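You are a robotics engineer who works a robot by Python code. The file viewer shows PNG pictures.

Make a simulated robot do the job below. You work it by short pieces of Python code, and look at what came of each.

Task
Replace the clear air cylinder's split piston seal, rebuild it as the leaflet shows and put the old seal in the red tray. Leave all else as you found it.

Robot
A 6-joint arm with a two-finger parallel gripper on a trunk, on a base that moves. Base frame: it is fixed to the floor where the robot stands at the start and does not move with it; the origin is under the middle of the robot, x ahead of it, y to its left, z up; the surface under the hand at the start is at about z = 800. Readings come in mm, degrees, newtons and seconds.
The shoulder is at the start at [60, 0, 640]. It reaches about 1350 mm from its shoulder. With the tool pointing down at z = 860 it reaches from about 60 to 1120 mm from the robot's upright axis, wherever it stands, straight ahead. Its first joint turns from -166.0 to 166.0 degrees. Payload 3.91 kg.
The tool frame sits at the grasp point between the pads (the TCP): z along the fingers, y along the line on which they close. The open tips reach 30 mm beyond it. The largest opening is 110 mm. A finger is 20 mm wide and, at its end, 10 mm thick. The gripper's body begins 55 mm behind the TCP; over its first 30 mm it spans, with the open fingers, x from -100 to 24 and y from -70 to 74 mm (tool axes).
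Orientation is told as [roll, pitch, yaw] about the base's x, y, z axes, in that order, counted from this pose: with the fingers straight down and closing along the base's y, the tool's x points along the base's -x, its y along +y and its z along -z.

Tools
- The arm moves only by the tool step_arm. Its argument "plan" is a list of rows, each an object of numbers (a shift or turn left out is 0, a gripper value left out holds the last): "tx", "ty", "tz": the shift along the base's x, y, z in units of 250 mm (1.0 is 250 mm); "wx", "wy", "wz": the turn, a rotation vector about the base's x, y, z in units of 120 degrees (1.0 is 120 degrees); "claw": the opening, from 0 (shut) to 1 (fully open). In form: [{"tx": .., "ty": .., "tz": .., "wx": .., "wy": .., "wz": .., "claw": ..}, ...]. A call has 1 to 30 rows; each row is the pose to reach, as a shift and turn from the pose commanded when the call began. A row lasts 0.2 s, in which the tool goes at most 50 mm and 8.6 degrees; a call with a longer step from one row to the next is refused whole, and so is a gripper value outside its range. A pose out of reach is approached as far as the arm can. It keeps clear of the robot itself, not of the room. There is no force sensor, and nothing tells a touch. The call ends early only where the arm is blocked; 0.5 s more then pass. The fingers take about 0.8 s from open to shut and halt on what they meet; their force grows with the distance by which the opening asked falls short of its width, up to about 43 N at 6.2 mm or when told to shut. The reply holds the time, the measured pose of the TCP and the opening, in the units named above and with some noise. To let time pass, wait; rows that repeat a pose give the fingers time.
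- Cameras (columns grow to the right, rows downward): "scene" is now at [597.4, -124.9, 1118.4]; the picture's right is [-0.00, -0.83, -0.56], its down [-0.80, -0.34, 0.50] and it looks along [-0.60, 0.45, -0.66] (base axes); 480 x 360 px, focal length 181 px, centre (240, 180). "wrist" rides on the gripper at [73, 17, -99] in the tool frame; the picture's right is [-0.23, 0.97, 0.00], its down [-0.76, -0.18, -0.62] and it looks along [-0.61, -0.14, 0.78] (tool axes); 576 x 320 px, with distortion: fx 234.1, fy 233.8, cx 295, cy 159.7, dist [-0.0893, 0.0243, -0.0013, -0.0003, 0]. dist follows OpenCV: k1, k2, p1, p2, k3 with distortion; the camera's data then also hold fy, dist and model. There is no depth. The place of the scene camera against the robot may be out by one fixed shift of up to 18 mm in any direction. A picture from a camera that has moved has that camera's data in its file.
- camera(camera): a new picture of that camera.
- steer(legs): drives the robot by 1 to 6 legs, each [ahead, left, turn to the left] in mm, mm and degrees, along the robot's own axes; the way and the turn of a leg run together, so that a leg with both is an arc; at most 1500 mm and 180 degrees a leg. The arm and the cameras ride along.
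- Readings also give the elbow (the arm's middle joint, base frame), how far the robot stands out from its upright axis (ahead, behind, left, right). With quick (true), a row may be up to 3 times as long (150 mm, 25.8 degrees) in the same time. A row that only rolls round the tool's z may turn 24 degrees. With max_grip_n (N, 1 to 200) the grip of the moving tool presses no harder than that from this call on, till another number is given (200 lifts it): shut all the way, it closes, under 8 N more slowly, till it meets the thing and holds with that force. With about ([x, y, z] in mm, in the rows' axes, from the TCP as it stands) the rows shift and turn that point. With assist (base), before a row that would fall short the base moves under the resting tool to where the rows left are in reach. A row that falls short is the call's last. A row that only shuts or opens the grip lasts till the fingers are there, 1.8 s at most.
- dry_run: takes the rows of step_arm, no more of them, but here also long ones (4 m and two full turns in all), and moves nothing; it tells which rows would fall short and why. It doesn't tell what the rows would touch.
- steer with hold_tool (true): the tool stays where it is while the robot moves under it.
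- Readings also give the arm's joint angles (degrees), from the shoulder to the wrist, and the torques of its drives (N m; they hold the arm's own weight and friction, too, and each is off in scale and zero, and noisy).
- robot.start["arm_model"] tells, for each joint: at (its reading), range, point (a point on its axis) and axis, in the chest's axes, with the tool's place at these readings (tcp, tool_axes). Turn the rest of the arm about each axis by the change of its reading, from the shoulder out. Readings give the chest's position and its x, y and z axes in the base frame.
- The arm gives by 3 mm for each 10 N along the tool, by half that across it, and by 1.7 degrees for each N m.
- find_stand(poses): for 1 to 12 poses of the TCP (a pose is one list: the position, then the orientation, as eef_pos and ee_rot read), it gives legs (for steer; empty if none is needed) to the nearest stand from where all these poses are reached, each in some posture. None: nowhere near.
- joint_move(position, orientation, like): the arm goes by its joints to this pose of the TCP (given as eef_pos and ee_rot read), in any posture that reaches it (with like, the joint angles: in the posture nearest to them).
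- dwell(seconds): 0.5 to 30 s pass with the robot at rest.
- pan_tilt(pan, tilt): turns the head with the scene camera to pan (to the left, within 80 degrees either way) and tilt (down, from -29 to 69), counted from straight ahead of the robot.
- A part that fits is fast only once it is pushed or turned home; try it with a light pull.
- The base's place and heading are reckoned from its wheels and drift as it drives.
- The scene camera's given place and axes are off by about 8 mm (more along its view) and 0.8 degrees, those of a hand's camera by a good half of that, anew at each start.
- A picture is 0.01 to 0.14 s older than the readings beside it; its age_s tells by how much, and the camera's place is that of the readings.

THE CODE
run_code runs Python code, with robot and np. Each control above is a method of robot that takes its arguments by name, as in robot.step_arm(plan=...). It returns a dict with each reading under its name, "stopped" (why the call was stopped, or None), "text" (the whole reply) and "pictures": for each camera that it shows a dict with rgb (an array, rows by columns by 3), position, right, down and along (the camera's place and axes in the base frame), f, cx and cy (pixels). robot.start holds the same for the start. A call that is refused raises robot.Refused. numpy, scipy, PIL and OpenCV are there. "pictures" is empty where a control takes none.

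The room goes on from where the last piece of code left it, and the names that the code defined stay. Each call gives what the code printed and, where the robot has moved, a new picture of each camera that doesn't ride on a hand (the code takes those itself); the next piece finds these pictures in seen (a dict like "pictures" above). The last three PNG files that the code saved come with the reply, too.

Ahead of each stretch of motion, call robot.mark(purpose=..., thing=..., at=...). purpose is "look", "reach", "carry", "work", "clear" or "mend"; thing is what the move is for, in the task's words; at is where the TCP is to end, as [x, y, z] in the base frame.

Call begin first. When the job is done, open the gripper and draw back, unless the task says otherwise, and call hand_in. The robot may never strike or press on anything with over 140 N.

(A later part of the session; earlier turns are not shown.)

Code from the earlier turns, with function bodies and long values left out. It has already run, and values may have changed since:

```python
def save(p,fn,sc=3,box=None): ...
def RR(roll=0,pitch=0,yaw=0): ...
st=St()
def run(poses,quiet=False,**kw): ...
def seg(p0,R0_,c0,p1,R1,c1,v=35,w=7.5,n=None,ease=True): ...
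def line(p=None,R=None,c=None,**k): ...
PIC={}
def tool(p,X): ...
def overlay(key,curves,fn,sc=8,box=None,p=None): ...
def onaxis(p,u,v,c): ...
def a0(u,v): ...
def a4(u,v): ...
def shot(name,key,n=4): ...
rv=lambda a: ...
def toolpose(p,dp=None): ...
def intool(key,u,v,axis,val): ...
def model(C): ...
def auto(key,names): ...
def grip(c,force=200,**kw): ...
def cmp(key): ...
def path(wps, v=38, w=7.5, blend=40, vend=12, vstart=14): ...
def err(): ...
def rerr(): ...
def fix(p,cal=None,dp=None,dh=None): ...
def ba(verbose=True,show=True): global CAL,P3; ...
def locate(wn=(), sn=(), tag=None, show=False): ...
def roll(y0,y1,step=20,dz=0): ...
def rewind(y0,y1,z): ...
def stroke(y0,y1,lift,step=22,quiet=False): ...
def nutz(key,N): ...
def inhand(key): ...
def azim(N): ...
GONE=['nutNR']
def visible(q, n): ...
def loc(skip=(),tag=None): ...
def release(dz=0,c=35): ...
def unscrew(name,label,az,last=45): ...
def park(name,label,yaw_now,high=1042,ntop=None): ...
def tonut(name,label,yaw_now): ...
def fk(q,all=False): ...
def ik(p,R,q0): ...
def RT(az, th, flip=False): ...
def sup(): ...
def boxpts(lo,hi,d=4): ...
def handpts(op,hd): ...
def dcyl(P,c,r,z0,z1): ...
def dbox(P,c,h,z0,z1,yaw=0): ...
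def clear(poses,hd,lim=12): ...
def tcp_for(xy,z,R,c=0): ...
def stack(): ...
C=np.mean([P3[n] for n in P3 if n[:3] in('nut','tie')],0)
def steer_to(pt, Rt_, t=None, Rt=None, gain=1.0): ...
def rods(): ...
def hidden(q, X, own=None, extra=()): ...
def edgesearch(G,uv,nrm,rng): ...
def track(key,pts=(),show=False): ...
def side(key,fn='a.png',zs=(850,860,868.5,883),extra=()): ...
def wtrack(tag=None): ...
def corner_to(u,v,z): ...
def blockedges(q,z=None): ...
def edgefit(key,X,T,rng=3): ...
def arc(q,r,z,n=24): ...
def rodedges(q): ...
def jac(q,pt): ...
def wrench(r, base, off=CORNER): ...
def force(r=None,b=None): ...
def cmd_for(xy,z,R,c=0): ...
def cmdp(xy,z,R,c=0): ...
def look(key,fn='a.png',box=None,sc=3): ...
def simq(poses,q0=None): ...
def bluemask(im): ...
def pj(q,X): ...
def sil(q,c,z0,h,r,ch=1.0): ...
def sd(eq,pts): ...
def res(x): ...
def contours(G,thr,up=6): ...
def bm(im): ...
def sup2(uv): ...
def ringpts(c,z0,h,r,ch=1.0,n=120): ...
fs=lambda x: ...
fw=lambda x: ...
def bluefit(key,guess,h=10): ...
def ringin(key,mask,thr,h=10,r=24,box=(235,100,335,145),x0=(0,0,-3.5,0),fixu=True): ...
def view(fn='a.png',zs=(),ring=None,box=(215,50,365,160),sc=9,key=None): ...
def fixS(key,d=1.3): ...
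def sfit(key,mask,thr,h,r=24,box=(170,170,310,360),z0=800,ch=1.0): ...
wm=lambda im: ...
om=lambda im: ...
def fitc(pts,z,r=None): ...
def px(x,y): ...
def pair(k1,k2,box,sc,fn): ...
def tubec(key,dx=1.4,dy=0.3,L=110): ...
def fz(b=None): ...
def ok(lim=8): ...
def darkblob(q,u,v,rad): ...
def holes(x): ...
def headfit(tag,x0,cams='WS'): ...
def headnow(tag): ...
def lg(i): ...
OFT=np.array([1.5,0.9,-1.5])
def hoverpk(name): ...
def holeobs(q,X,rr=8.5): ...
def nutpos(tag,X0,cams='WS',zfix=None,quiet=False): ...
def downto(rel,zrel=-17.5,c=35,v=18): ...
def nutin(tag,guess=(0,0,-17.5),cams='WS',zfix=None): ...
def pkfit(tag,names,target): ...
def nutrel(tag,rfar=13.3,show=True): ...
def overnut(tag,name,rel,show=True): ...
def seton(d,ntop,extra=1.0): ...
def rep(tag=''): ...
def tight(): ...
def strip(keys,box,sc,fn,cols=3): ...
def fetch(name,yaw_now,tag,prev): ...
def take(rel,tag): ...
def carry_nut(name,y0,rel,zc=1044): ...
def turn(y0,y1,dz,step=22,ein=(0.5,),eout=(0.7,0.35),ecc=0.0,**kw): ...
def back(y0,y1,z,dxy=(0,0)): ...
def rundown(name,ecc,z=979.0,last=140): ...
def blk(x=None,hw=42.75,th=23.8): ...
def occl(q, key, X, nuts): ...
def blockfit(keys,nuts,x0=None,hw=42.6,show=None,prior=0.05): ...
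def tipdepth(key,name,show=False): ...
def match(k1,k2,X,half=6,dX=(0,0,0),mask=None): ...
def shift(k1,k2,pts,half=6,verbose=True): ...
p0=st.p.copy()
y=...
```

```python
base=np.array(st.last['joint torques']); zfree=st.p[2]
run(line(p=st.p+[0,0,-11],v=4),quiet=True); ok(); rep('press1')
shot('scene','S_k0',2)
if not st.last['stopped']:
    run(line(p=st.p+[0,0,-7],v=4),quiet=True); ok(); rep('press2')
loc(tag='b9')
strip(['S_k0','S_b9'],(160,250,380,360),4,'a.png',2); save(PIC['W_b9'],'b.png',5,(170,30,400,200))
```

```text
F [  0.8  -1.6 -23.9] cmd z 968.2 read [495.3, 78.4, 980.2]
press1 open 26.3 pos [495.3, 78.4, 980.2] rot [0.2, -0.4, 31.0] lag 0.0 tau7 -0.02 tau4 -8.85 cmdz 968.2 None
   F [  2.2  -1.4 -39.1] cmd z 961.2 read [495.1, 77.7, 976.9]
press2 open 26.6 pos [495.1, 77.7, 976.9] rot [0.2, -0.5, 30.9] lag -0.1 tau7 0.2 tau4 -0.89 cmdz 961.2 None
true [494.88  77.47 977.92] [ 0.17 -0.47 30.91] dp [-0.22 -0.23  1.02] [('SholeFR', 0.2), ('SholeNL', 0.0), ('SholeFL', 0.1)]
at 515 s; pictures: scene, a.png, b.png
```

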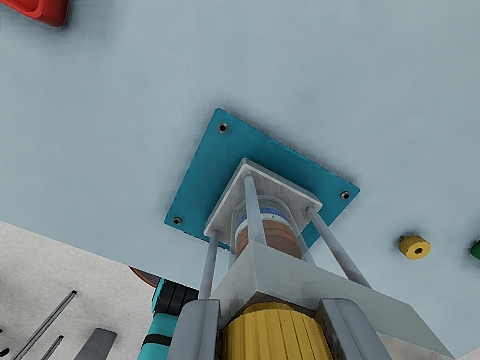

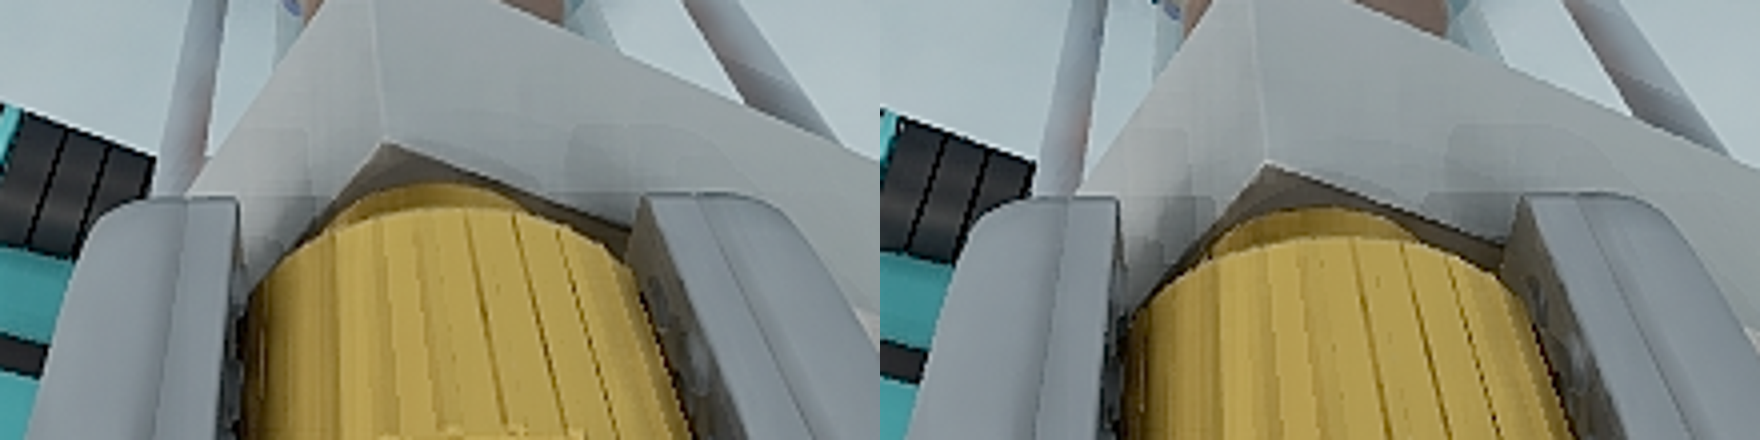

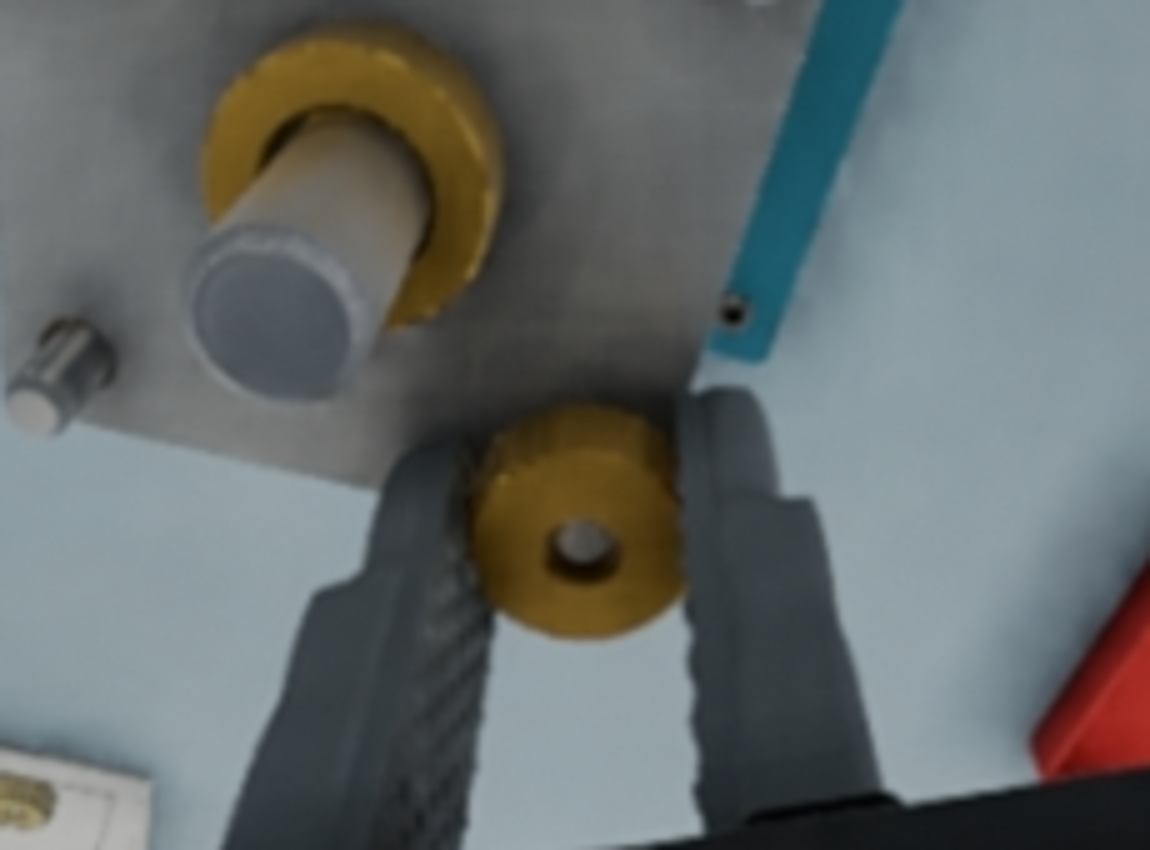

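```python
run(line(p=st.p+[0,0,-5],v=3),quiet=True); ok(); rep('press3'); loc(tag='b10')
if not st.last['stopped']:
    turn(y,y+16,0,step=8,ein=(),eout=()); y+=16; rep('t16'); ok()
    loc(tag='b11')
strip(['S_b10','S_b11'],(160,250,380,360),4,'a.png',2)
```

```text
F [ -0.9   3.  -51.1] cmd z 956.2 read [495.0, 77.8, 976.9]
press3 open 26.5 pos [495.0, 77.8, 976.9] rot [0.0, -0.5, 30.8] lag -0.2 tau7 0.03 tau4 6.28 cmdz 956.2 None
true [494.82  77.64 977.81] [-0.01 -0.47 30.8 ] dp [-0.18 -0.16  0.91] [('SholeFR', 0.1), ('SholeNL', 0.1), ('SholeFL', 0.1)]
t16 open 26.5 pos [494.7, 78.4, 975.9] rot [-0.1, -0.3, 46.0] lag -1.0 tau7 -0.37 tau4 4.9 cmdz 956.2 None
   F [  3.2   6.2 -50.2] cmd z 956.2 read [494.7, 78.4, 975.9]
true [494.91  78.11 976.74] [-0.13 -0.28 46.02] dp [ 0.21 -0.29  0.84] [('SholeFR', 0.1), ('SholeNL', 0.1), ('SholeFL', 0.1)]
at 517 s; pictures: scene, a.png
```

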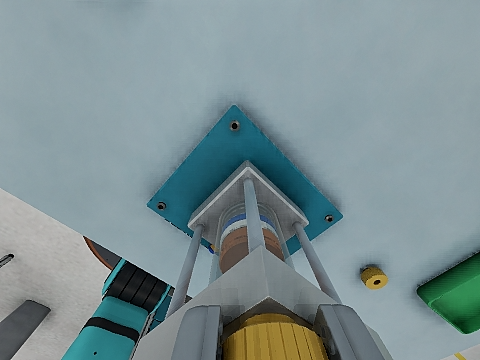

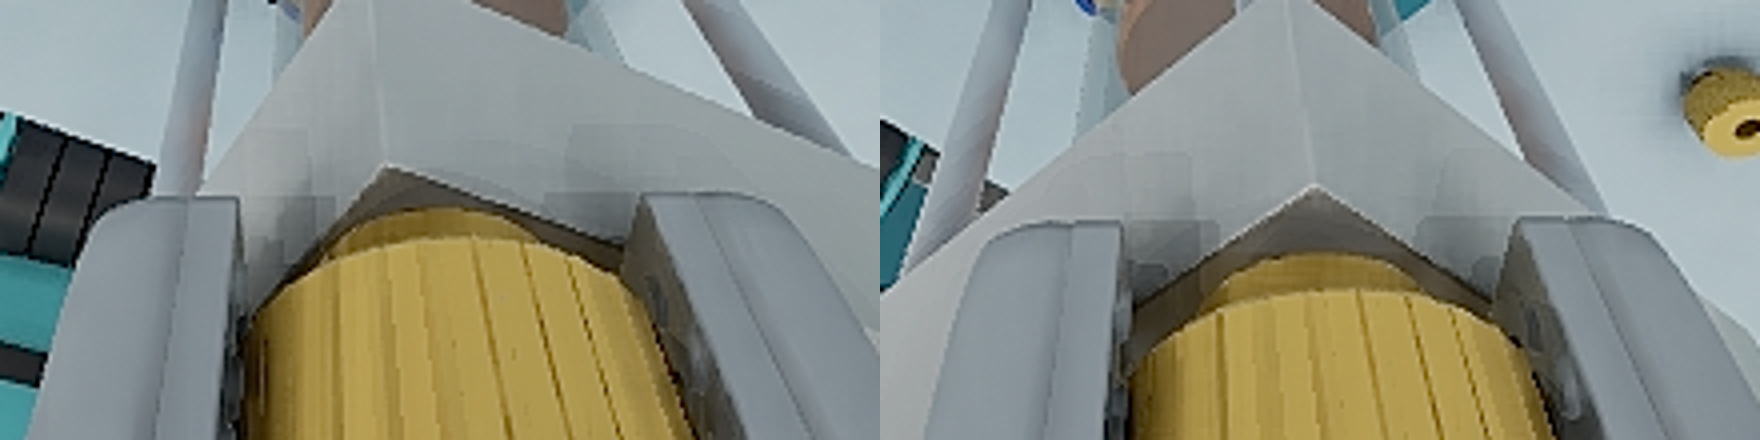

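```python
turn(y,y+18,0,step=9,ein=(),eout=()); y+=18; rep('t34'); ok()
turn(y,y+14,zfree-4-st.p[2],step=4,ein=(),eout=()); y+=14; rep('t48'); ok()
turn(y,y+14,0,step=14,ein=(),eout=()); y+=14; rep('t62')
```

```text
t34 open 26.5 pos [494.7, 78.5, 975.7] rot [-0.1, -0.4, 64.0] lag -1.0 tau7 0.15 tau4 6.91 cmdz 956.2 None
   F [ -0.4   2.6 -52.4] cmd z 956.2 read [494.7, 78.5, 975.7]
t48 open 26.5 pos [494.7, 78.5, 975.9] rot [0.3, -0.5, 78.6] lag -0.4 tau7 0.11 tau4 -20.27 cmdz 975.2 None
   F [ 2.6 -1.2 -3.8] cmd z 975.2 read [494.7, 78.5, 975.9]
t62 open 26.5 pos [496.3, 80.9, 977.8] rot [0.1, -0.5, 92.4] lag -0.6 tau7 0.18 tau4 -20.19 cmdz 975.2 None
at 519 s; pictures: scene
```

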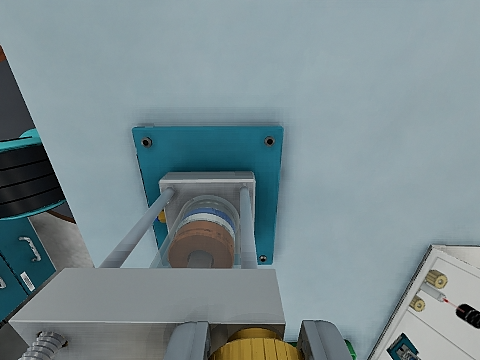

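```python
def hop(name,y0,y1,tag,purpose='mend',z=980.3):
    T=P3['tie'+name]
    run([(st.p+[0,0,max(0,978.5-st.p[2])],st.R,34)],quiet=True)
    a=st.p.copy(); pe=np.r_[T[:2],1000]+OFT+[-0.5,0,0]; Ry=lambda f:RR(yaw=y0+(y1-y0)*f)
    wps=[(a+[0,0,22],Ry(0.03),35),(np.r_[a[:2],1038],Ry(0.22),35),(np.r_[(a[:2]+pe[:2])/2,1040],Ry(0.5),35),(np.r_[pe[:2],1038],Ry(0.85),35),(pe,Ry(1),35)]
    ps=path(wps,v=34,w=8.2,blend=[8,14,20,14],vend=10,vstart=10)
    cl=clear(ps,(0,22),10); print(len(ps),cl); assert all(v>2 for k,v in cl.items() if 'tie' not in k[1])
    robot.mark(purpose=purpose,thing='nut',at=np.r_[pe[:2],979].round(1).tolist())
    run(ps,quiet=True); loc(tag=tag)
    d=np.r_[T[:2]+st.R.apply([0,0.7,0])[:2],z]-st.t
    run(line(p=st.p+d,c=34,v=10),quiet=True); loc(tag=tag+'d'); print('off centre',(st.t[:2]-T[:2]).round(2))
for yy in(30,47,65): print(yy,clear([(np.r_[P3['tieNR'][:2],974],RR(yaw=yy),26)],(0,22),20))
if 'nutFL' not in GONE: GONE.append('nutFL')
hop('NR',y,15,'c0'); y=15
save(PIC['W_c0d'],'a.png',3)
```

```text
30 {('finger', 'tieNR'): 9.0}
47 {('finger', 'tieNR'): 9.0}
65 {('finger', 'tieNR'): 9.0}
14 {('finger', 'tieFL'): 10.0}
true [ 431.81    9.53 1001.4 ] [ 0.18  0.19 15.21] dp [ 0.01 -0.57  2.8 ] [('WnutNR', 0.2), ('WholeNR', 0.1), ('WholeNL', 0.1), ('SnutNR', 0.1)]
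true [431.75   9.75 979.75] [ 0.2   0.1  15.22] dp [ 1.15 -0.75  0.15] [('WnutNR', 0.1), ('WholeNR', 0.5), ('WholeNL', 0.3)]
off centre [0.11 0.26]
at 524 s; pictures: scene, a.png
```

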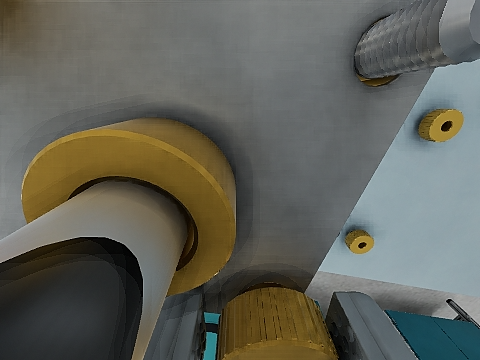

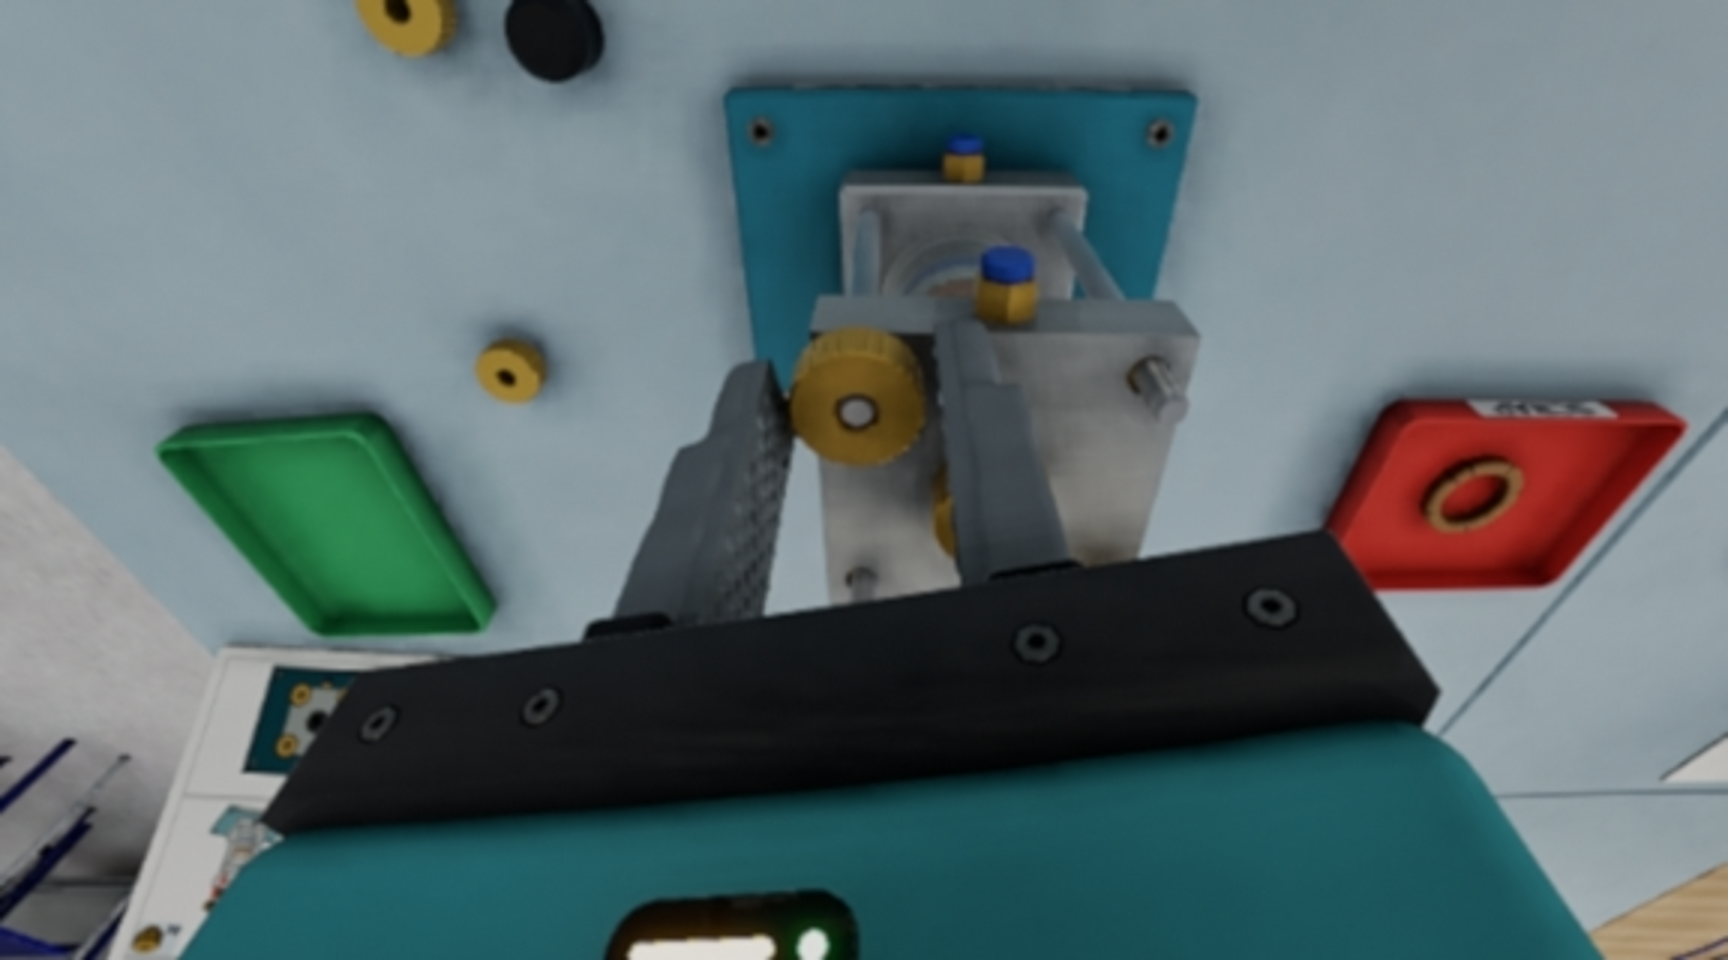

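```python
run([(st.p,st.R,0)],quiet=True,max_grip_n=200); rep('grip')
turn(y,y+15,0,ein=(),eout=()); y+=15; rep('l15')
```

```text
grip open 26.2 pos [431.3, 9.5, 978.5] rot [0.1, 0.2, 15.2] lag 0.2 tau7 0.03 tau4 -21.66 cmdz 977.4 None
l15 open 27.0 pos [430.3, 9.0, 978.4] rot [0.1, 0.3, 29.6] lag -0.4 tau7 -0.1 tau4 -20.48 cmdz 977.4 None
at 526 s; pictures: scene
```

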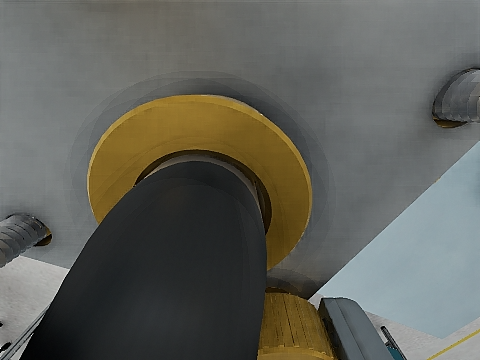

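```python
hp=handpts(26,(0,22))
for k,v in hp.items(): print(k,v.min(0).round(1),v.max(0).round(1))
for yy in(35,47,60): print(yy,clear([(np.r_[P3['tieNR'][:2],973.5],RR(yaw=yy),26)],(0,22),45))
print(fix(PIC['S_c0d'])['position'], toolpose(PIC['S_c0d'])[0])
```

```text
finger [-14. -32. -30.] [14. 32. 60.]
body [-45. -60.  55.] [100.  60. 250.]
head [ 33.9 -31.   34.2] [113.9  31.  120.8]
cam [-104.1    3.2   94.4] [-61.   46.4 130.2]
35 {('finger', 'tieNL'): 35.3, ('finger', 'tieNR'): 9.0, ('finger', 'tieFR'): 43.2, ('finger', 'rod'): 27.5, ('body', 'rod'): 38.0, ('head', 'rod'): 27.5}
47 {('finger', 'tieNL'): 38.5, ('finger', 'tieNR'): 9.0, ('finger', 'tieFR'): 39.2, ('finger', 'rod'): 30.6, ('body', 'rod'): 38.0, ('head', 'rod'): 27.1}
60 {('finger', 'tieNL'): 42.8, ('finger', 'tieNR'): 9.0, ('finger', 'tieFR'): 35.7, ('finger', 'rod'): 27.2, ('body', 'rod'): 38.0, ('head', 'rod'): 27.5}
[483.34  31.92 981.94] [431.75   9.75 979.75]
at 526 s; pictures: none, as the robot has not moved
```

```python
out=np.r_[P3['tieNR'][:2]-C[:2],0]; out/=np.linalg.norm(out)
pc=st.p.copy()
p1=pc+2.5*out; p1[2]=973.5
run([(st.p,st.R,33)]+seg(st.p,st.R,33,p1,RR(yaw=44),33,n=3),quiet=True); y=44
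base=np.array(st.last['joint torques'])
run([(st.p,st.R,0)],quiet=True,max_grip_n=200); rep('grip')
run(line(p=st.p+[0,0,-21],v=6),quiet=True); ok(); rep('press'); loc(tag='c1')
if not st.last['stopped']:
    turn(y,y+14,0,step=7,ein=(),eout=()); y+=14; rep('t14'); ok()
save(PIC['W_c1'],'a.png',5,(200,60,420,210))
```

```text
grip open 26.3 pos [429.3, 7.5, 975.3] rot [0.1, -0.1, 44.0] lag 0.0 tau7 -0.03 tau4 -17.88 cmdz 973.5 None
   F [ -9.   -0.9 -50.3] cmd z 952.5 read [428.9, 7.3, 975.1]
press open 26.3 pos [428.9, 7.3, 975.1] rot [-0.3, -1.1, 44.2] lag 0.2 tau7 -0.04 tau4 10.12 cmdz 952.5 None
true [429.53   7.04 976.25] [-0.26 -1.04 44.15] dp [ 0.63 -0.26  1.15] [('WnutNR', 0.3), ('WholeNR', 0.3), ('WholeFR', 0.1), ('WholeNL', 0.1)]
t14 open 26.5 pos [429.8, 7.0, 975.9] rot [-0.6, -1.6, 55.8] lag -2.2 tau7 -1.16 tau4 10.57 cmdz 952.5 None
   F [ -8.5  -1.7 -51. ] cmd z 952.5 read [429.8, 7.0, 975.9]
at 532 s; pictures: scene, a.png
```

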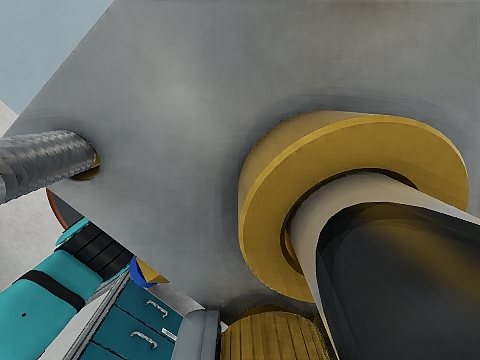

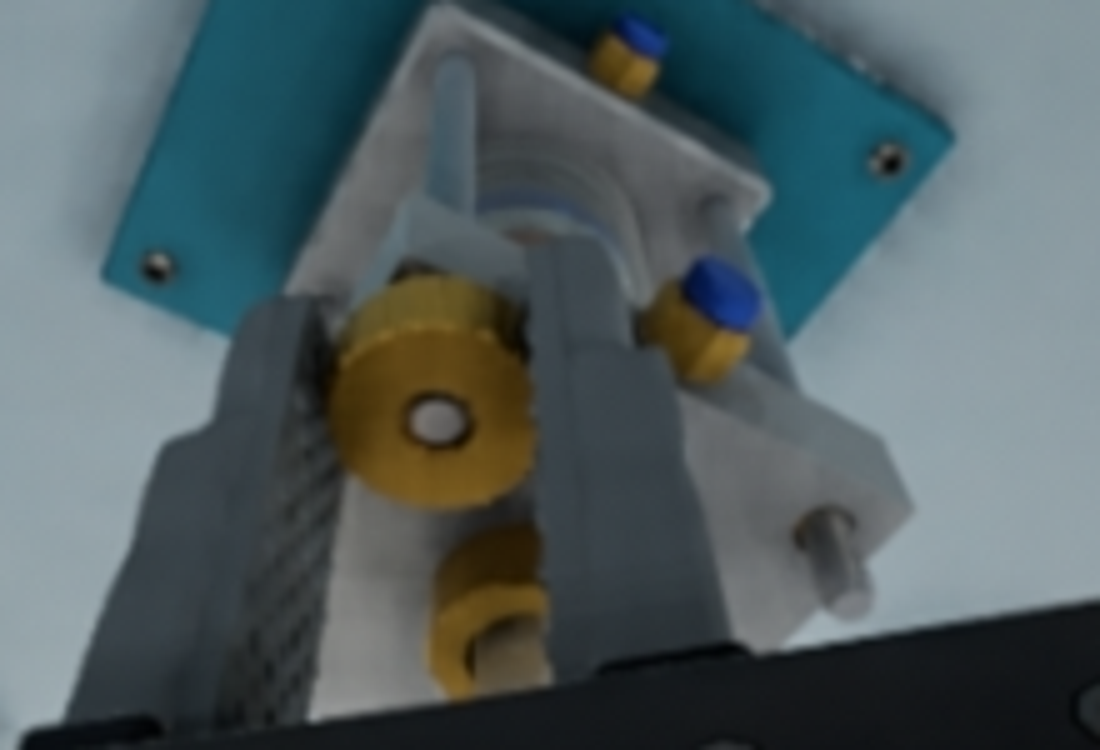

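```python
WS=lambda *t:[c+'_'+k for k in t for c in 'WS']
print('b6-b9'); x1=blockfit(WS('b6','b7','b8','b9'),['NR','FL'])
print('c0'); x2=blockfit(WS('c0')+['W_c0d'],['NR','FL'],x0=x1)
print('b7-c0'); x3=blockfit(WS('b7','b8','b9','c0')+['W_c0d'],['NR','FL'],x0=x1)
print('b10,b11'); blockfit(WS('b10','b11'),['NR','FL'],x0=x1)
print('a'); x4=blockfit(WS('a3','a4','a5','a62','a63','h7'),['NR'])
loc(tag='c2'); print('c1,c2'); blockfit(['W_c1','W_c2','S_c2'],['NR','FL'],x0=x3)
overlay('W_c0',blk(x3,42.6,19.5),'a.png',7,(230,70,410,210)); overlay('S_c0',blk(x3,42.6,19.5),'b.png',3); overlay('S_b9',blk(x3,42.6,19.5),'c.png',5,(150,180,450,360))
```

```text
b6-b9
dxy [-0.47 -0.98] z 945.13 rpy [ 1.52 -2.55  2.69] {'NR': 942.82, 'NL': 944.55, 'FR': 945.72, 'FL': 947.45} n {'W_b6': 12, 'S_b6': 24, 'W_b7': 46, 'S_b7': 17, 'W_b8': 39, 'S_b8': 27, 'W_b9': 44} med 0.3
c0
dxy [-0.17 -1.55] z 945.95 rpy [ 2.34 -1.28  2.64] {'NR': 943.88, 'NL': 946.55, 'FR': 945.34, 'FL': 948.01} n {'W_c0': 34, 'S_c0': 36, 'W_c0d': 21} med 0.12
b7-c0
dxy [-0.24 -0.92] z 945.91 rpy [ 1.45 -1.1   2.71] {'NR': 944.45, 'NL': 946.11, 'FR': 945.71, 'FL': 947.36} n {'W_b7': 46, 'S_b7': 17, 'W_b8': 39, 'S_b8': 27, 'W_b9': 45, 'W_c0': 35, 'S_c0': 36, 'W_c0d': 21} med 0.18
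b10,b11
dxy [-0.24 -0.4 ] z 944.82 rpy [-1.23 -0.81  2.64] {'NR': 945.06, 'NL': 943.65, 'FR': 945.98, 'FL': 944.58} n {'W_b10': 44, 'W_b11': 42} med 0.08
a
dxy [ 0.68 -0.02] z 944.65 rpy [-0.11  0.09  2.36] {'NR': 944.76, 'NL': 944.64, 'FR': 944.65, 'FL': 944.53} n {'W_a3': 53, 'S_a3': 39, 'W_a4': 56, 'S_a4': 31, 'W_a5': 45, 'S_a5': 14, 'W_a62': 45, 'S_a62': 14, 'W_a63': 46, 'S_a63': 14, 'W_h7': 30, 'S_h7': 18} med 0.18
true [430.1    6.66 975.88] [-0.54 -1.61 55.66] dp [ 0.3  -0.34 -0.02] [('WnutNR', 0.1), ('WholeNR', 0.3), ('WholeFR', 0.1), ('WholeNL', 0.3)]
c1,c2
dxy [0.1  1.83] z 943.93 rpy [-1.81  3.22  5.79] {'NR': 946.8, 'NL': 944.74, 'FR': 943.12, 'FL': 941.07} n {'W_c1': 9, 'W_c2': 4, 'S_c2': 24} med 0.03
at 532 s; pictures: a.png, b.png, c.png
```

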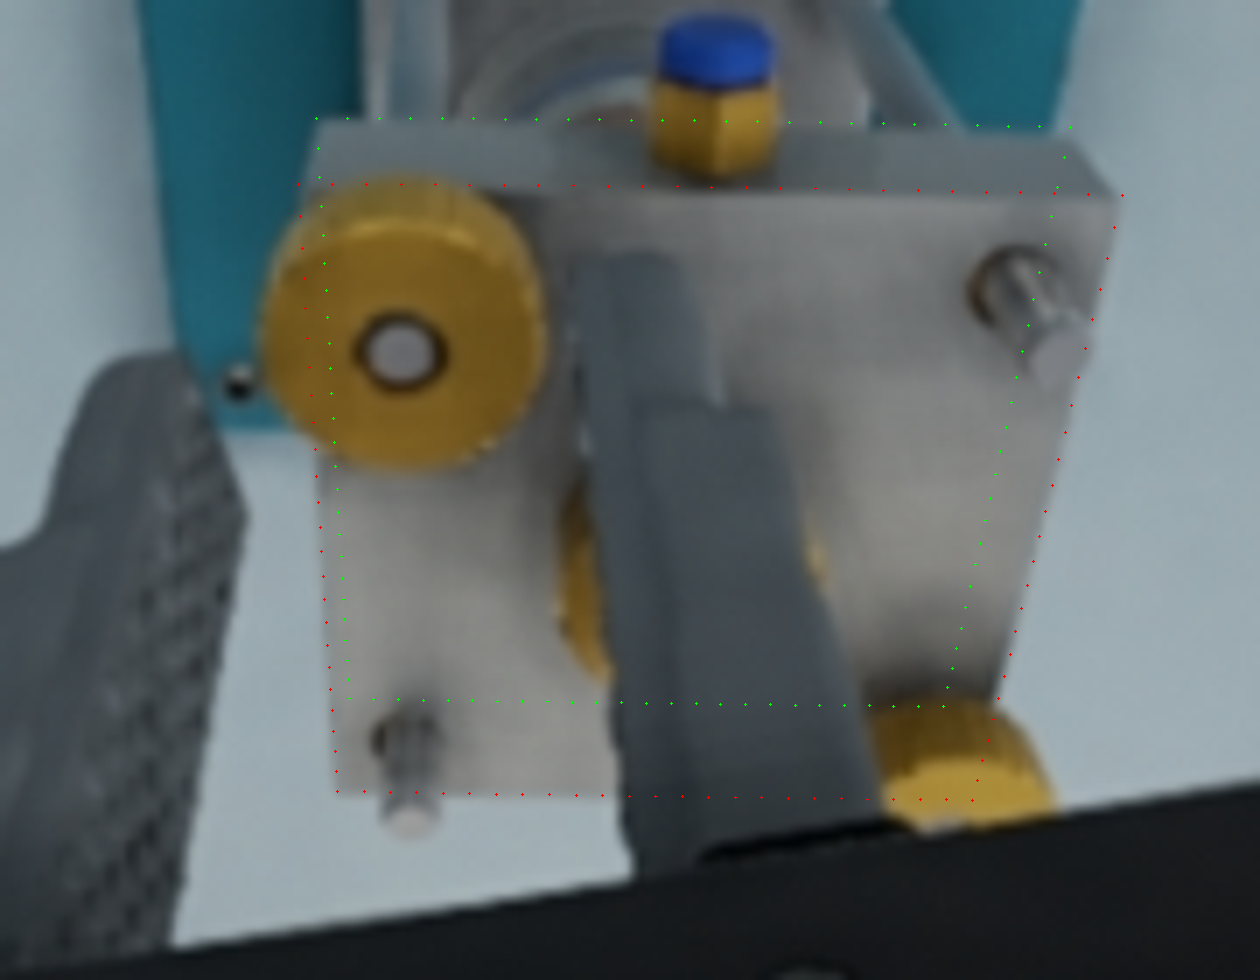

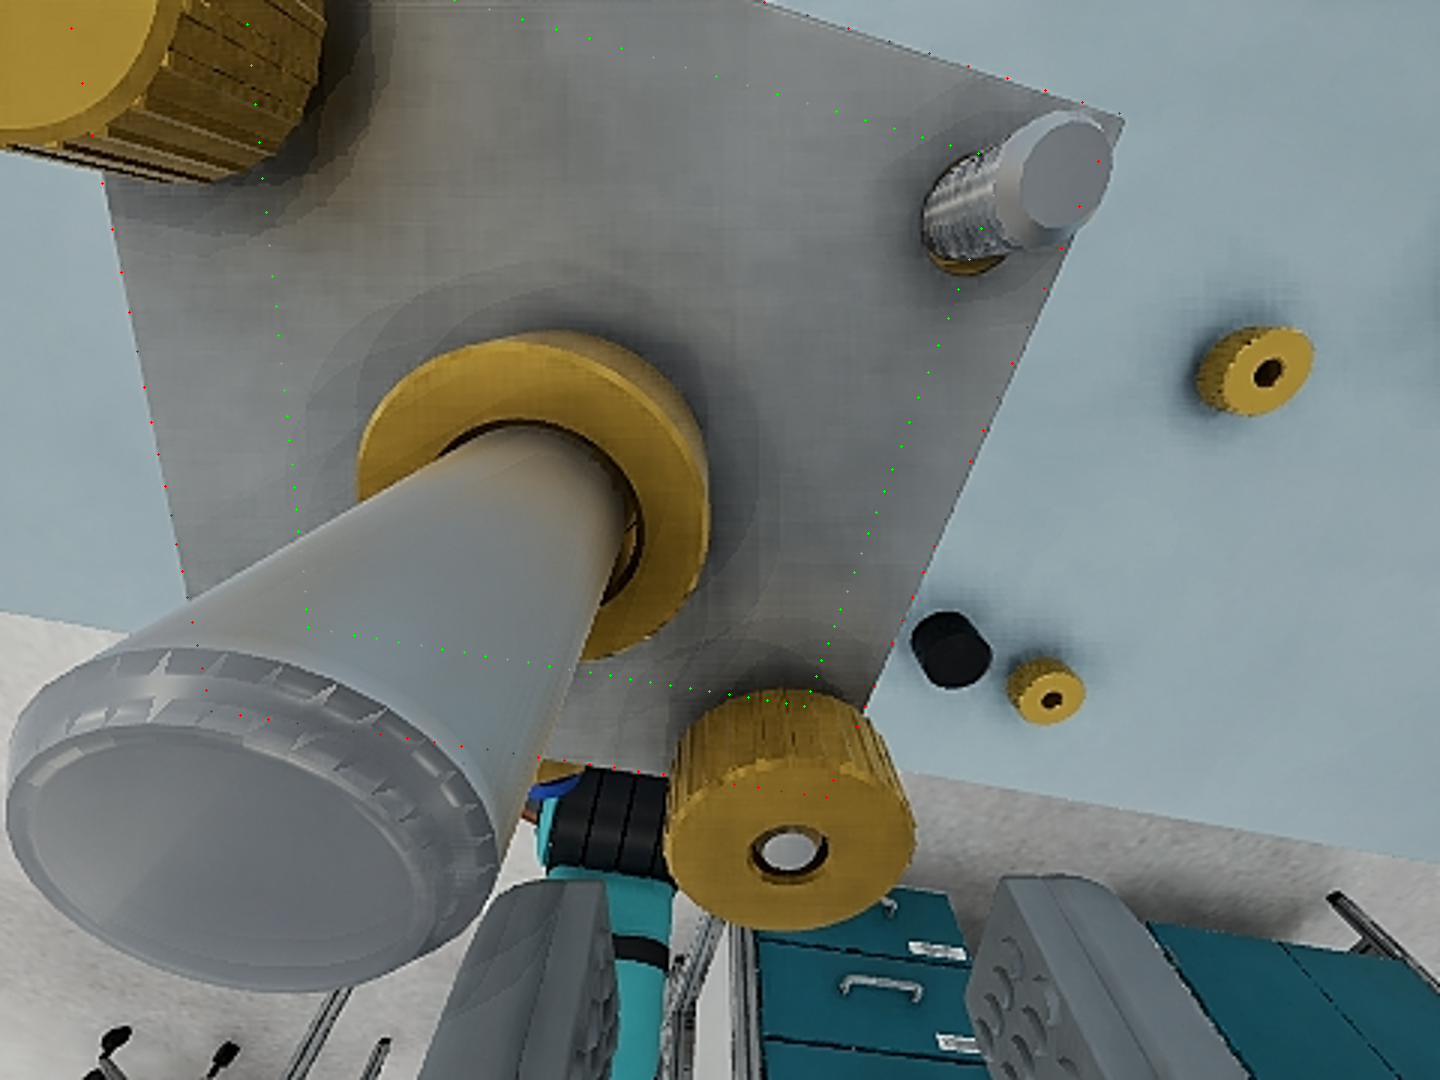

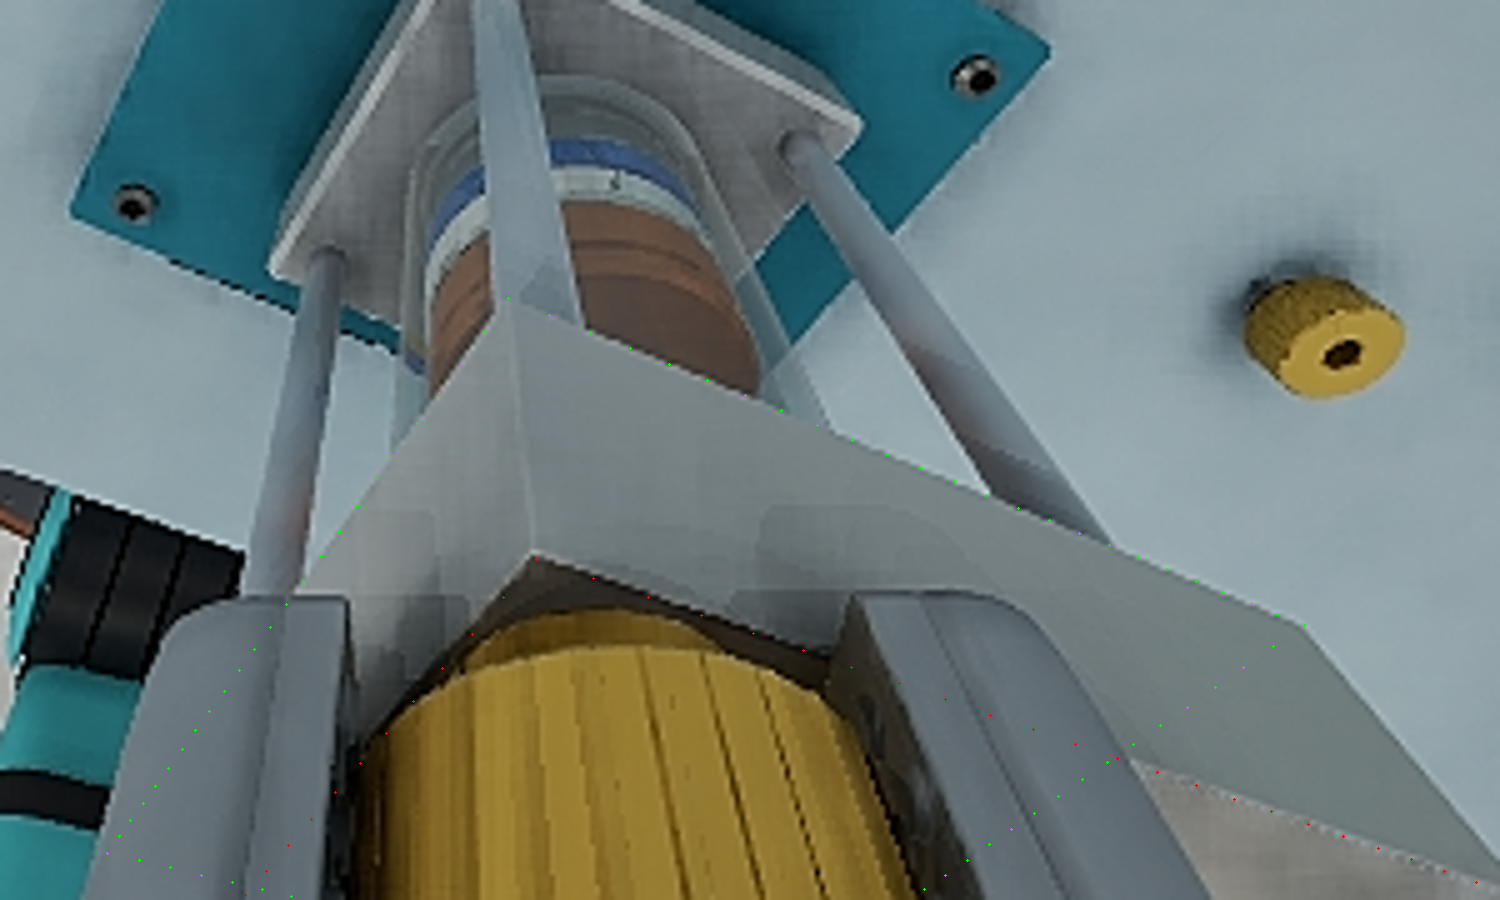

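```python
shot('scene','S_k0',2); shot('wrist','W_k0',4)
turn(y,y+10,0,step=5,ein=(),eout=()); y+=10; rep('t24'); ok()
shot('scene','S_k1',2); shot('wrist','W_k1',4)
strip(['S_k0','S_k1'],(180,260,360,360),5,'a.png',2); strip(['W_k0','W_k1'],(245,95,335,175),10,'b.png',2)
```

```text
t24 open 26.5 pos [430.3, 6.8, 976.0] rot [-0.9, -0.8, 66.7] lag -1.3 tau7 -0.51 tau4 10.71 cmdz 952.5 None
   F [-10.2   2.5 -49.8] cmd z 952.5 read [430.3, 6.8, 976.0]
at 533 s; pictures: scene, a.png, b.png
```

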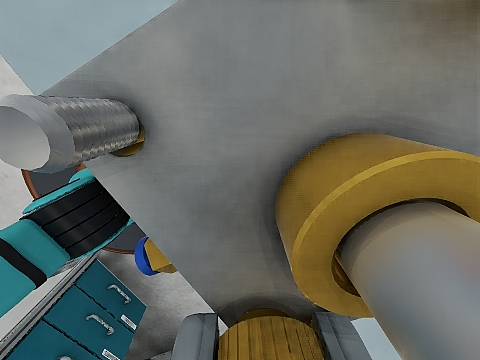

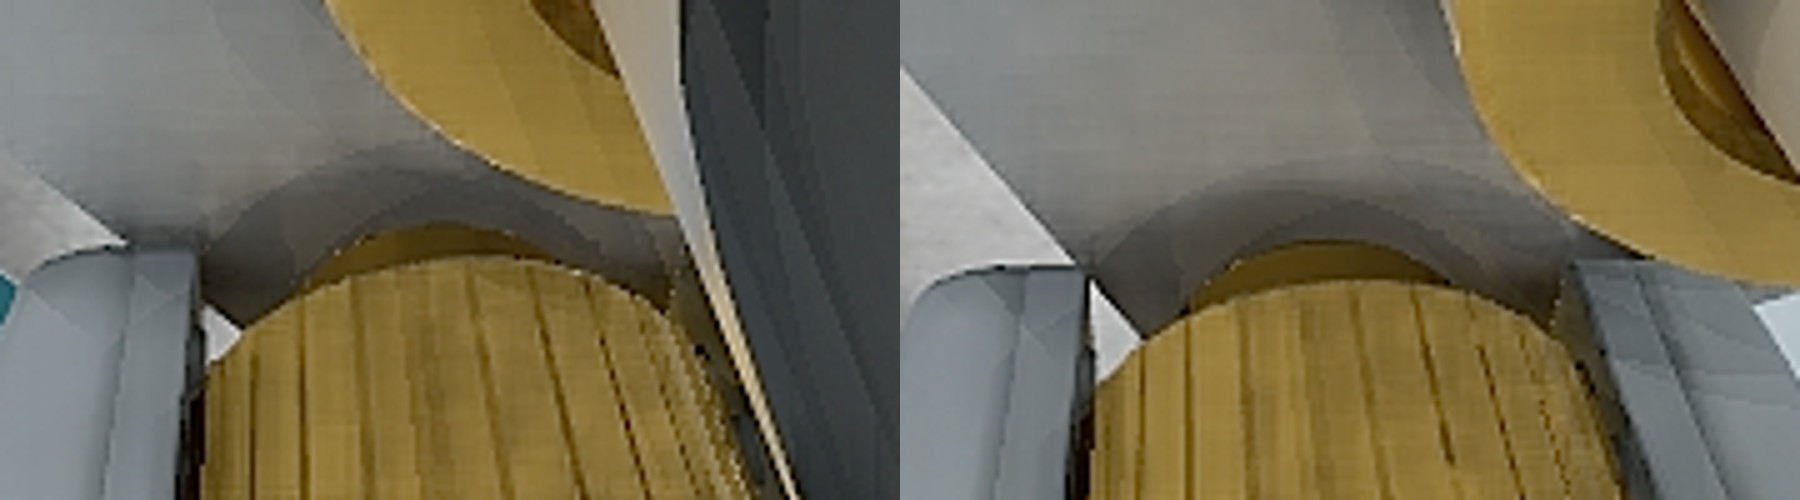

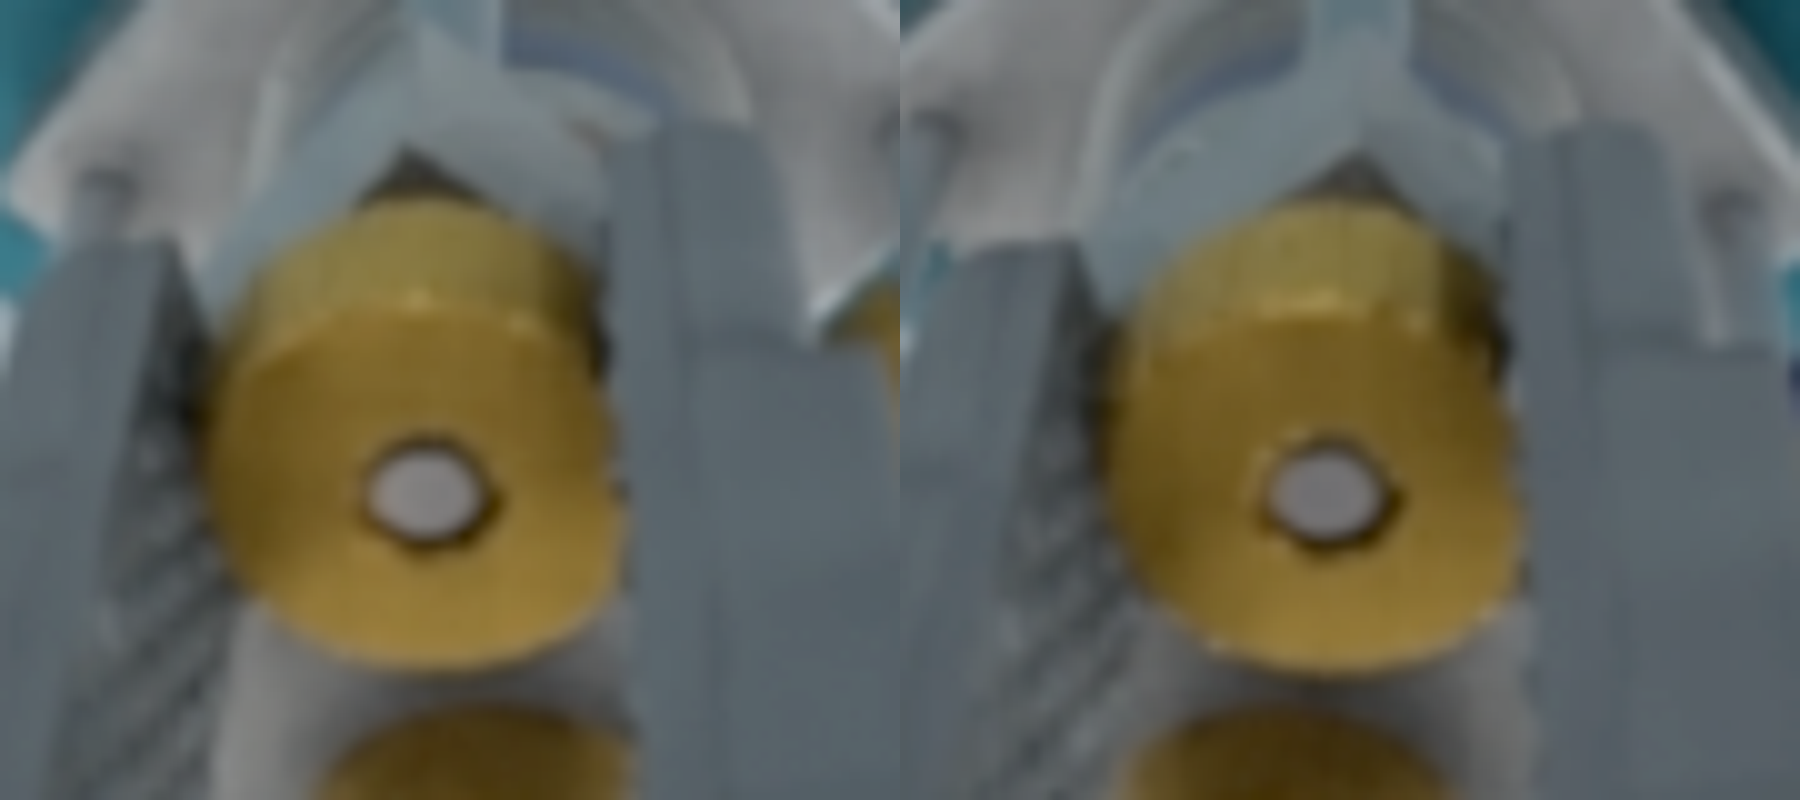

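```python
turn(y,y+9,974.5-st.p[2],step=2.5,ein=(),eout=()); y+=9; rep('t33'); ok()
turn(y,y+15,0,step=15,ein=(),eout=(),ecc=3.0); y+=15; rep('t48')
if st.last['opening']<26.7:
    turn(y,166.3,0.3,step=19,ecc=3.0); y=166.3; rep('t122')
loc(tag='c3')
strip(['S_a4','S_c3'],(0,0,480,360),2,'a.png',2); strip(['W_a4','W_c3'],(130,0,330,180),4,'b.png',2)
blockfit(WS('c3'),['NR','FL'],x0=x4,prior=0.3); blockfit(WS('a4'),['NR','FL'],x0=x4,prior=0.3)
```

```text
t33 open 26.7 pos [430.9, 5.7, 975.8] rot [-0.4, 0.0, 76.0] lag -1.0 tau7 -0.31 tau4 -21.35 cmdz 974.5 None
   F [-10.5   4.1   8.1] cmd z 974.5 read [430.9, 5.7, 975.8]
t48 open 27.1 pos [431.9, 7.0, 975.8] rot [-0.3, 0.1, 91.1] lag -0.9 tau7 0.08 tau4 -19.22 cmdz 974.5 None
true [432.23   6.52 976.5 ] [-0.14  0.19 91.01] dp [ 0.33 -0.48  0.7 ] [('WnutNR', 0.3), ('WholeNR', 0.3), ('WholeFR', 0.6)]
dxy [-0.41 -0.88] z 945.92 rpy [ 0.5  -0.86  2.78] {'NR': 945.14, 'NL': 945.71, 'FR': 946.12, 'FL': 946.7} n {'W_c3': 19, 'S_c3': 28} med 0.04
dxy [ 0.95 -0.07] z 944.21 rpy [-0.11  0.49  2.42] {'NR': 944.55, 'NL': 944.43, 'FR': 943.99, 'FL': 943.86} n {'W_a4': 45, 'S_a4': 31} med 0.07
at 535 s; pictures: scene, a.png, b.png
```

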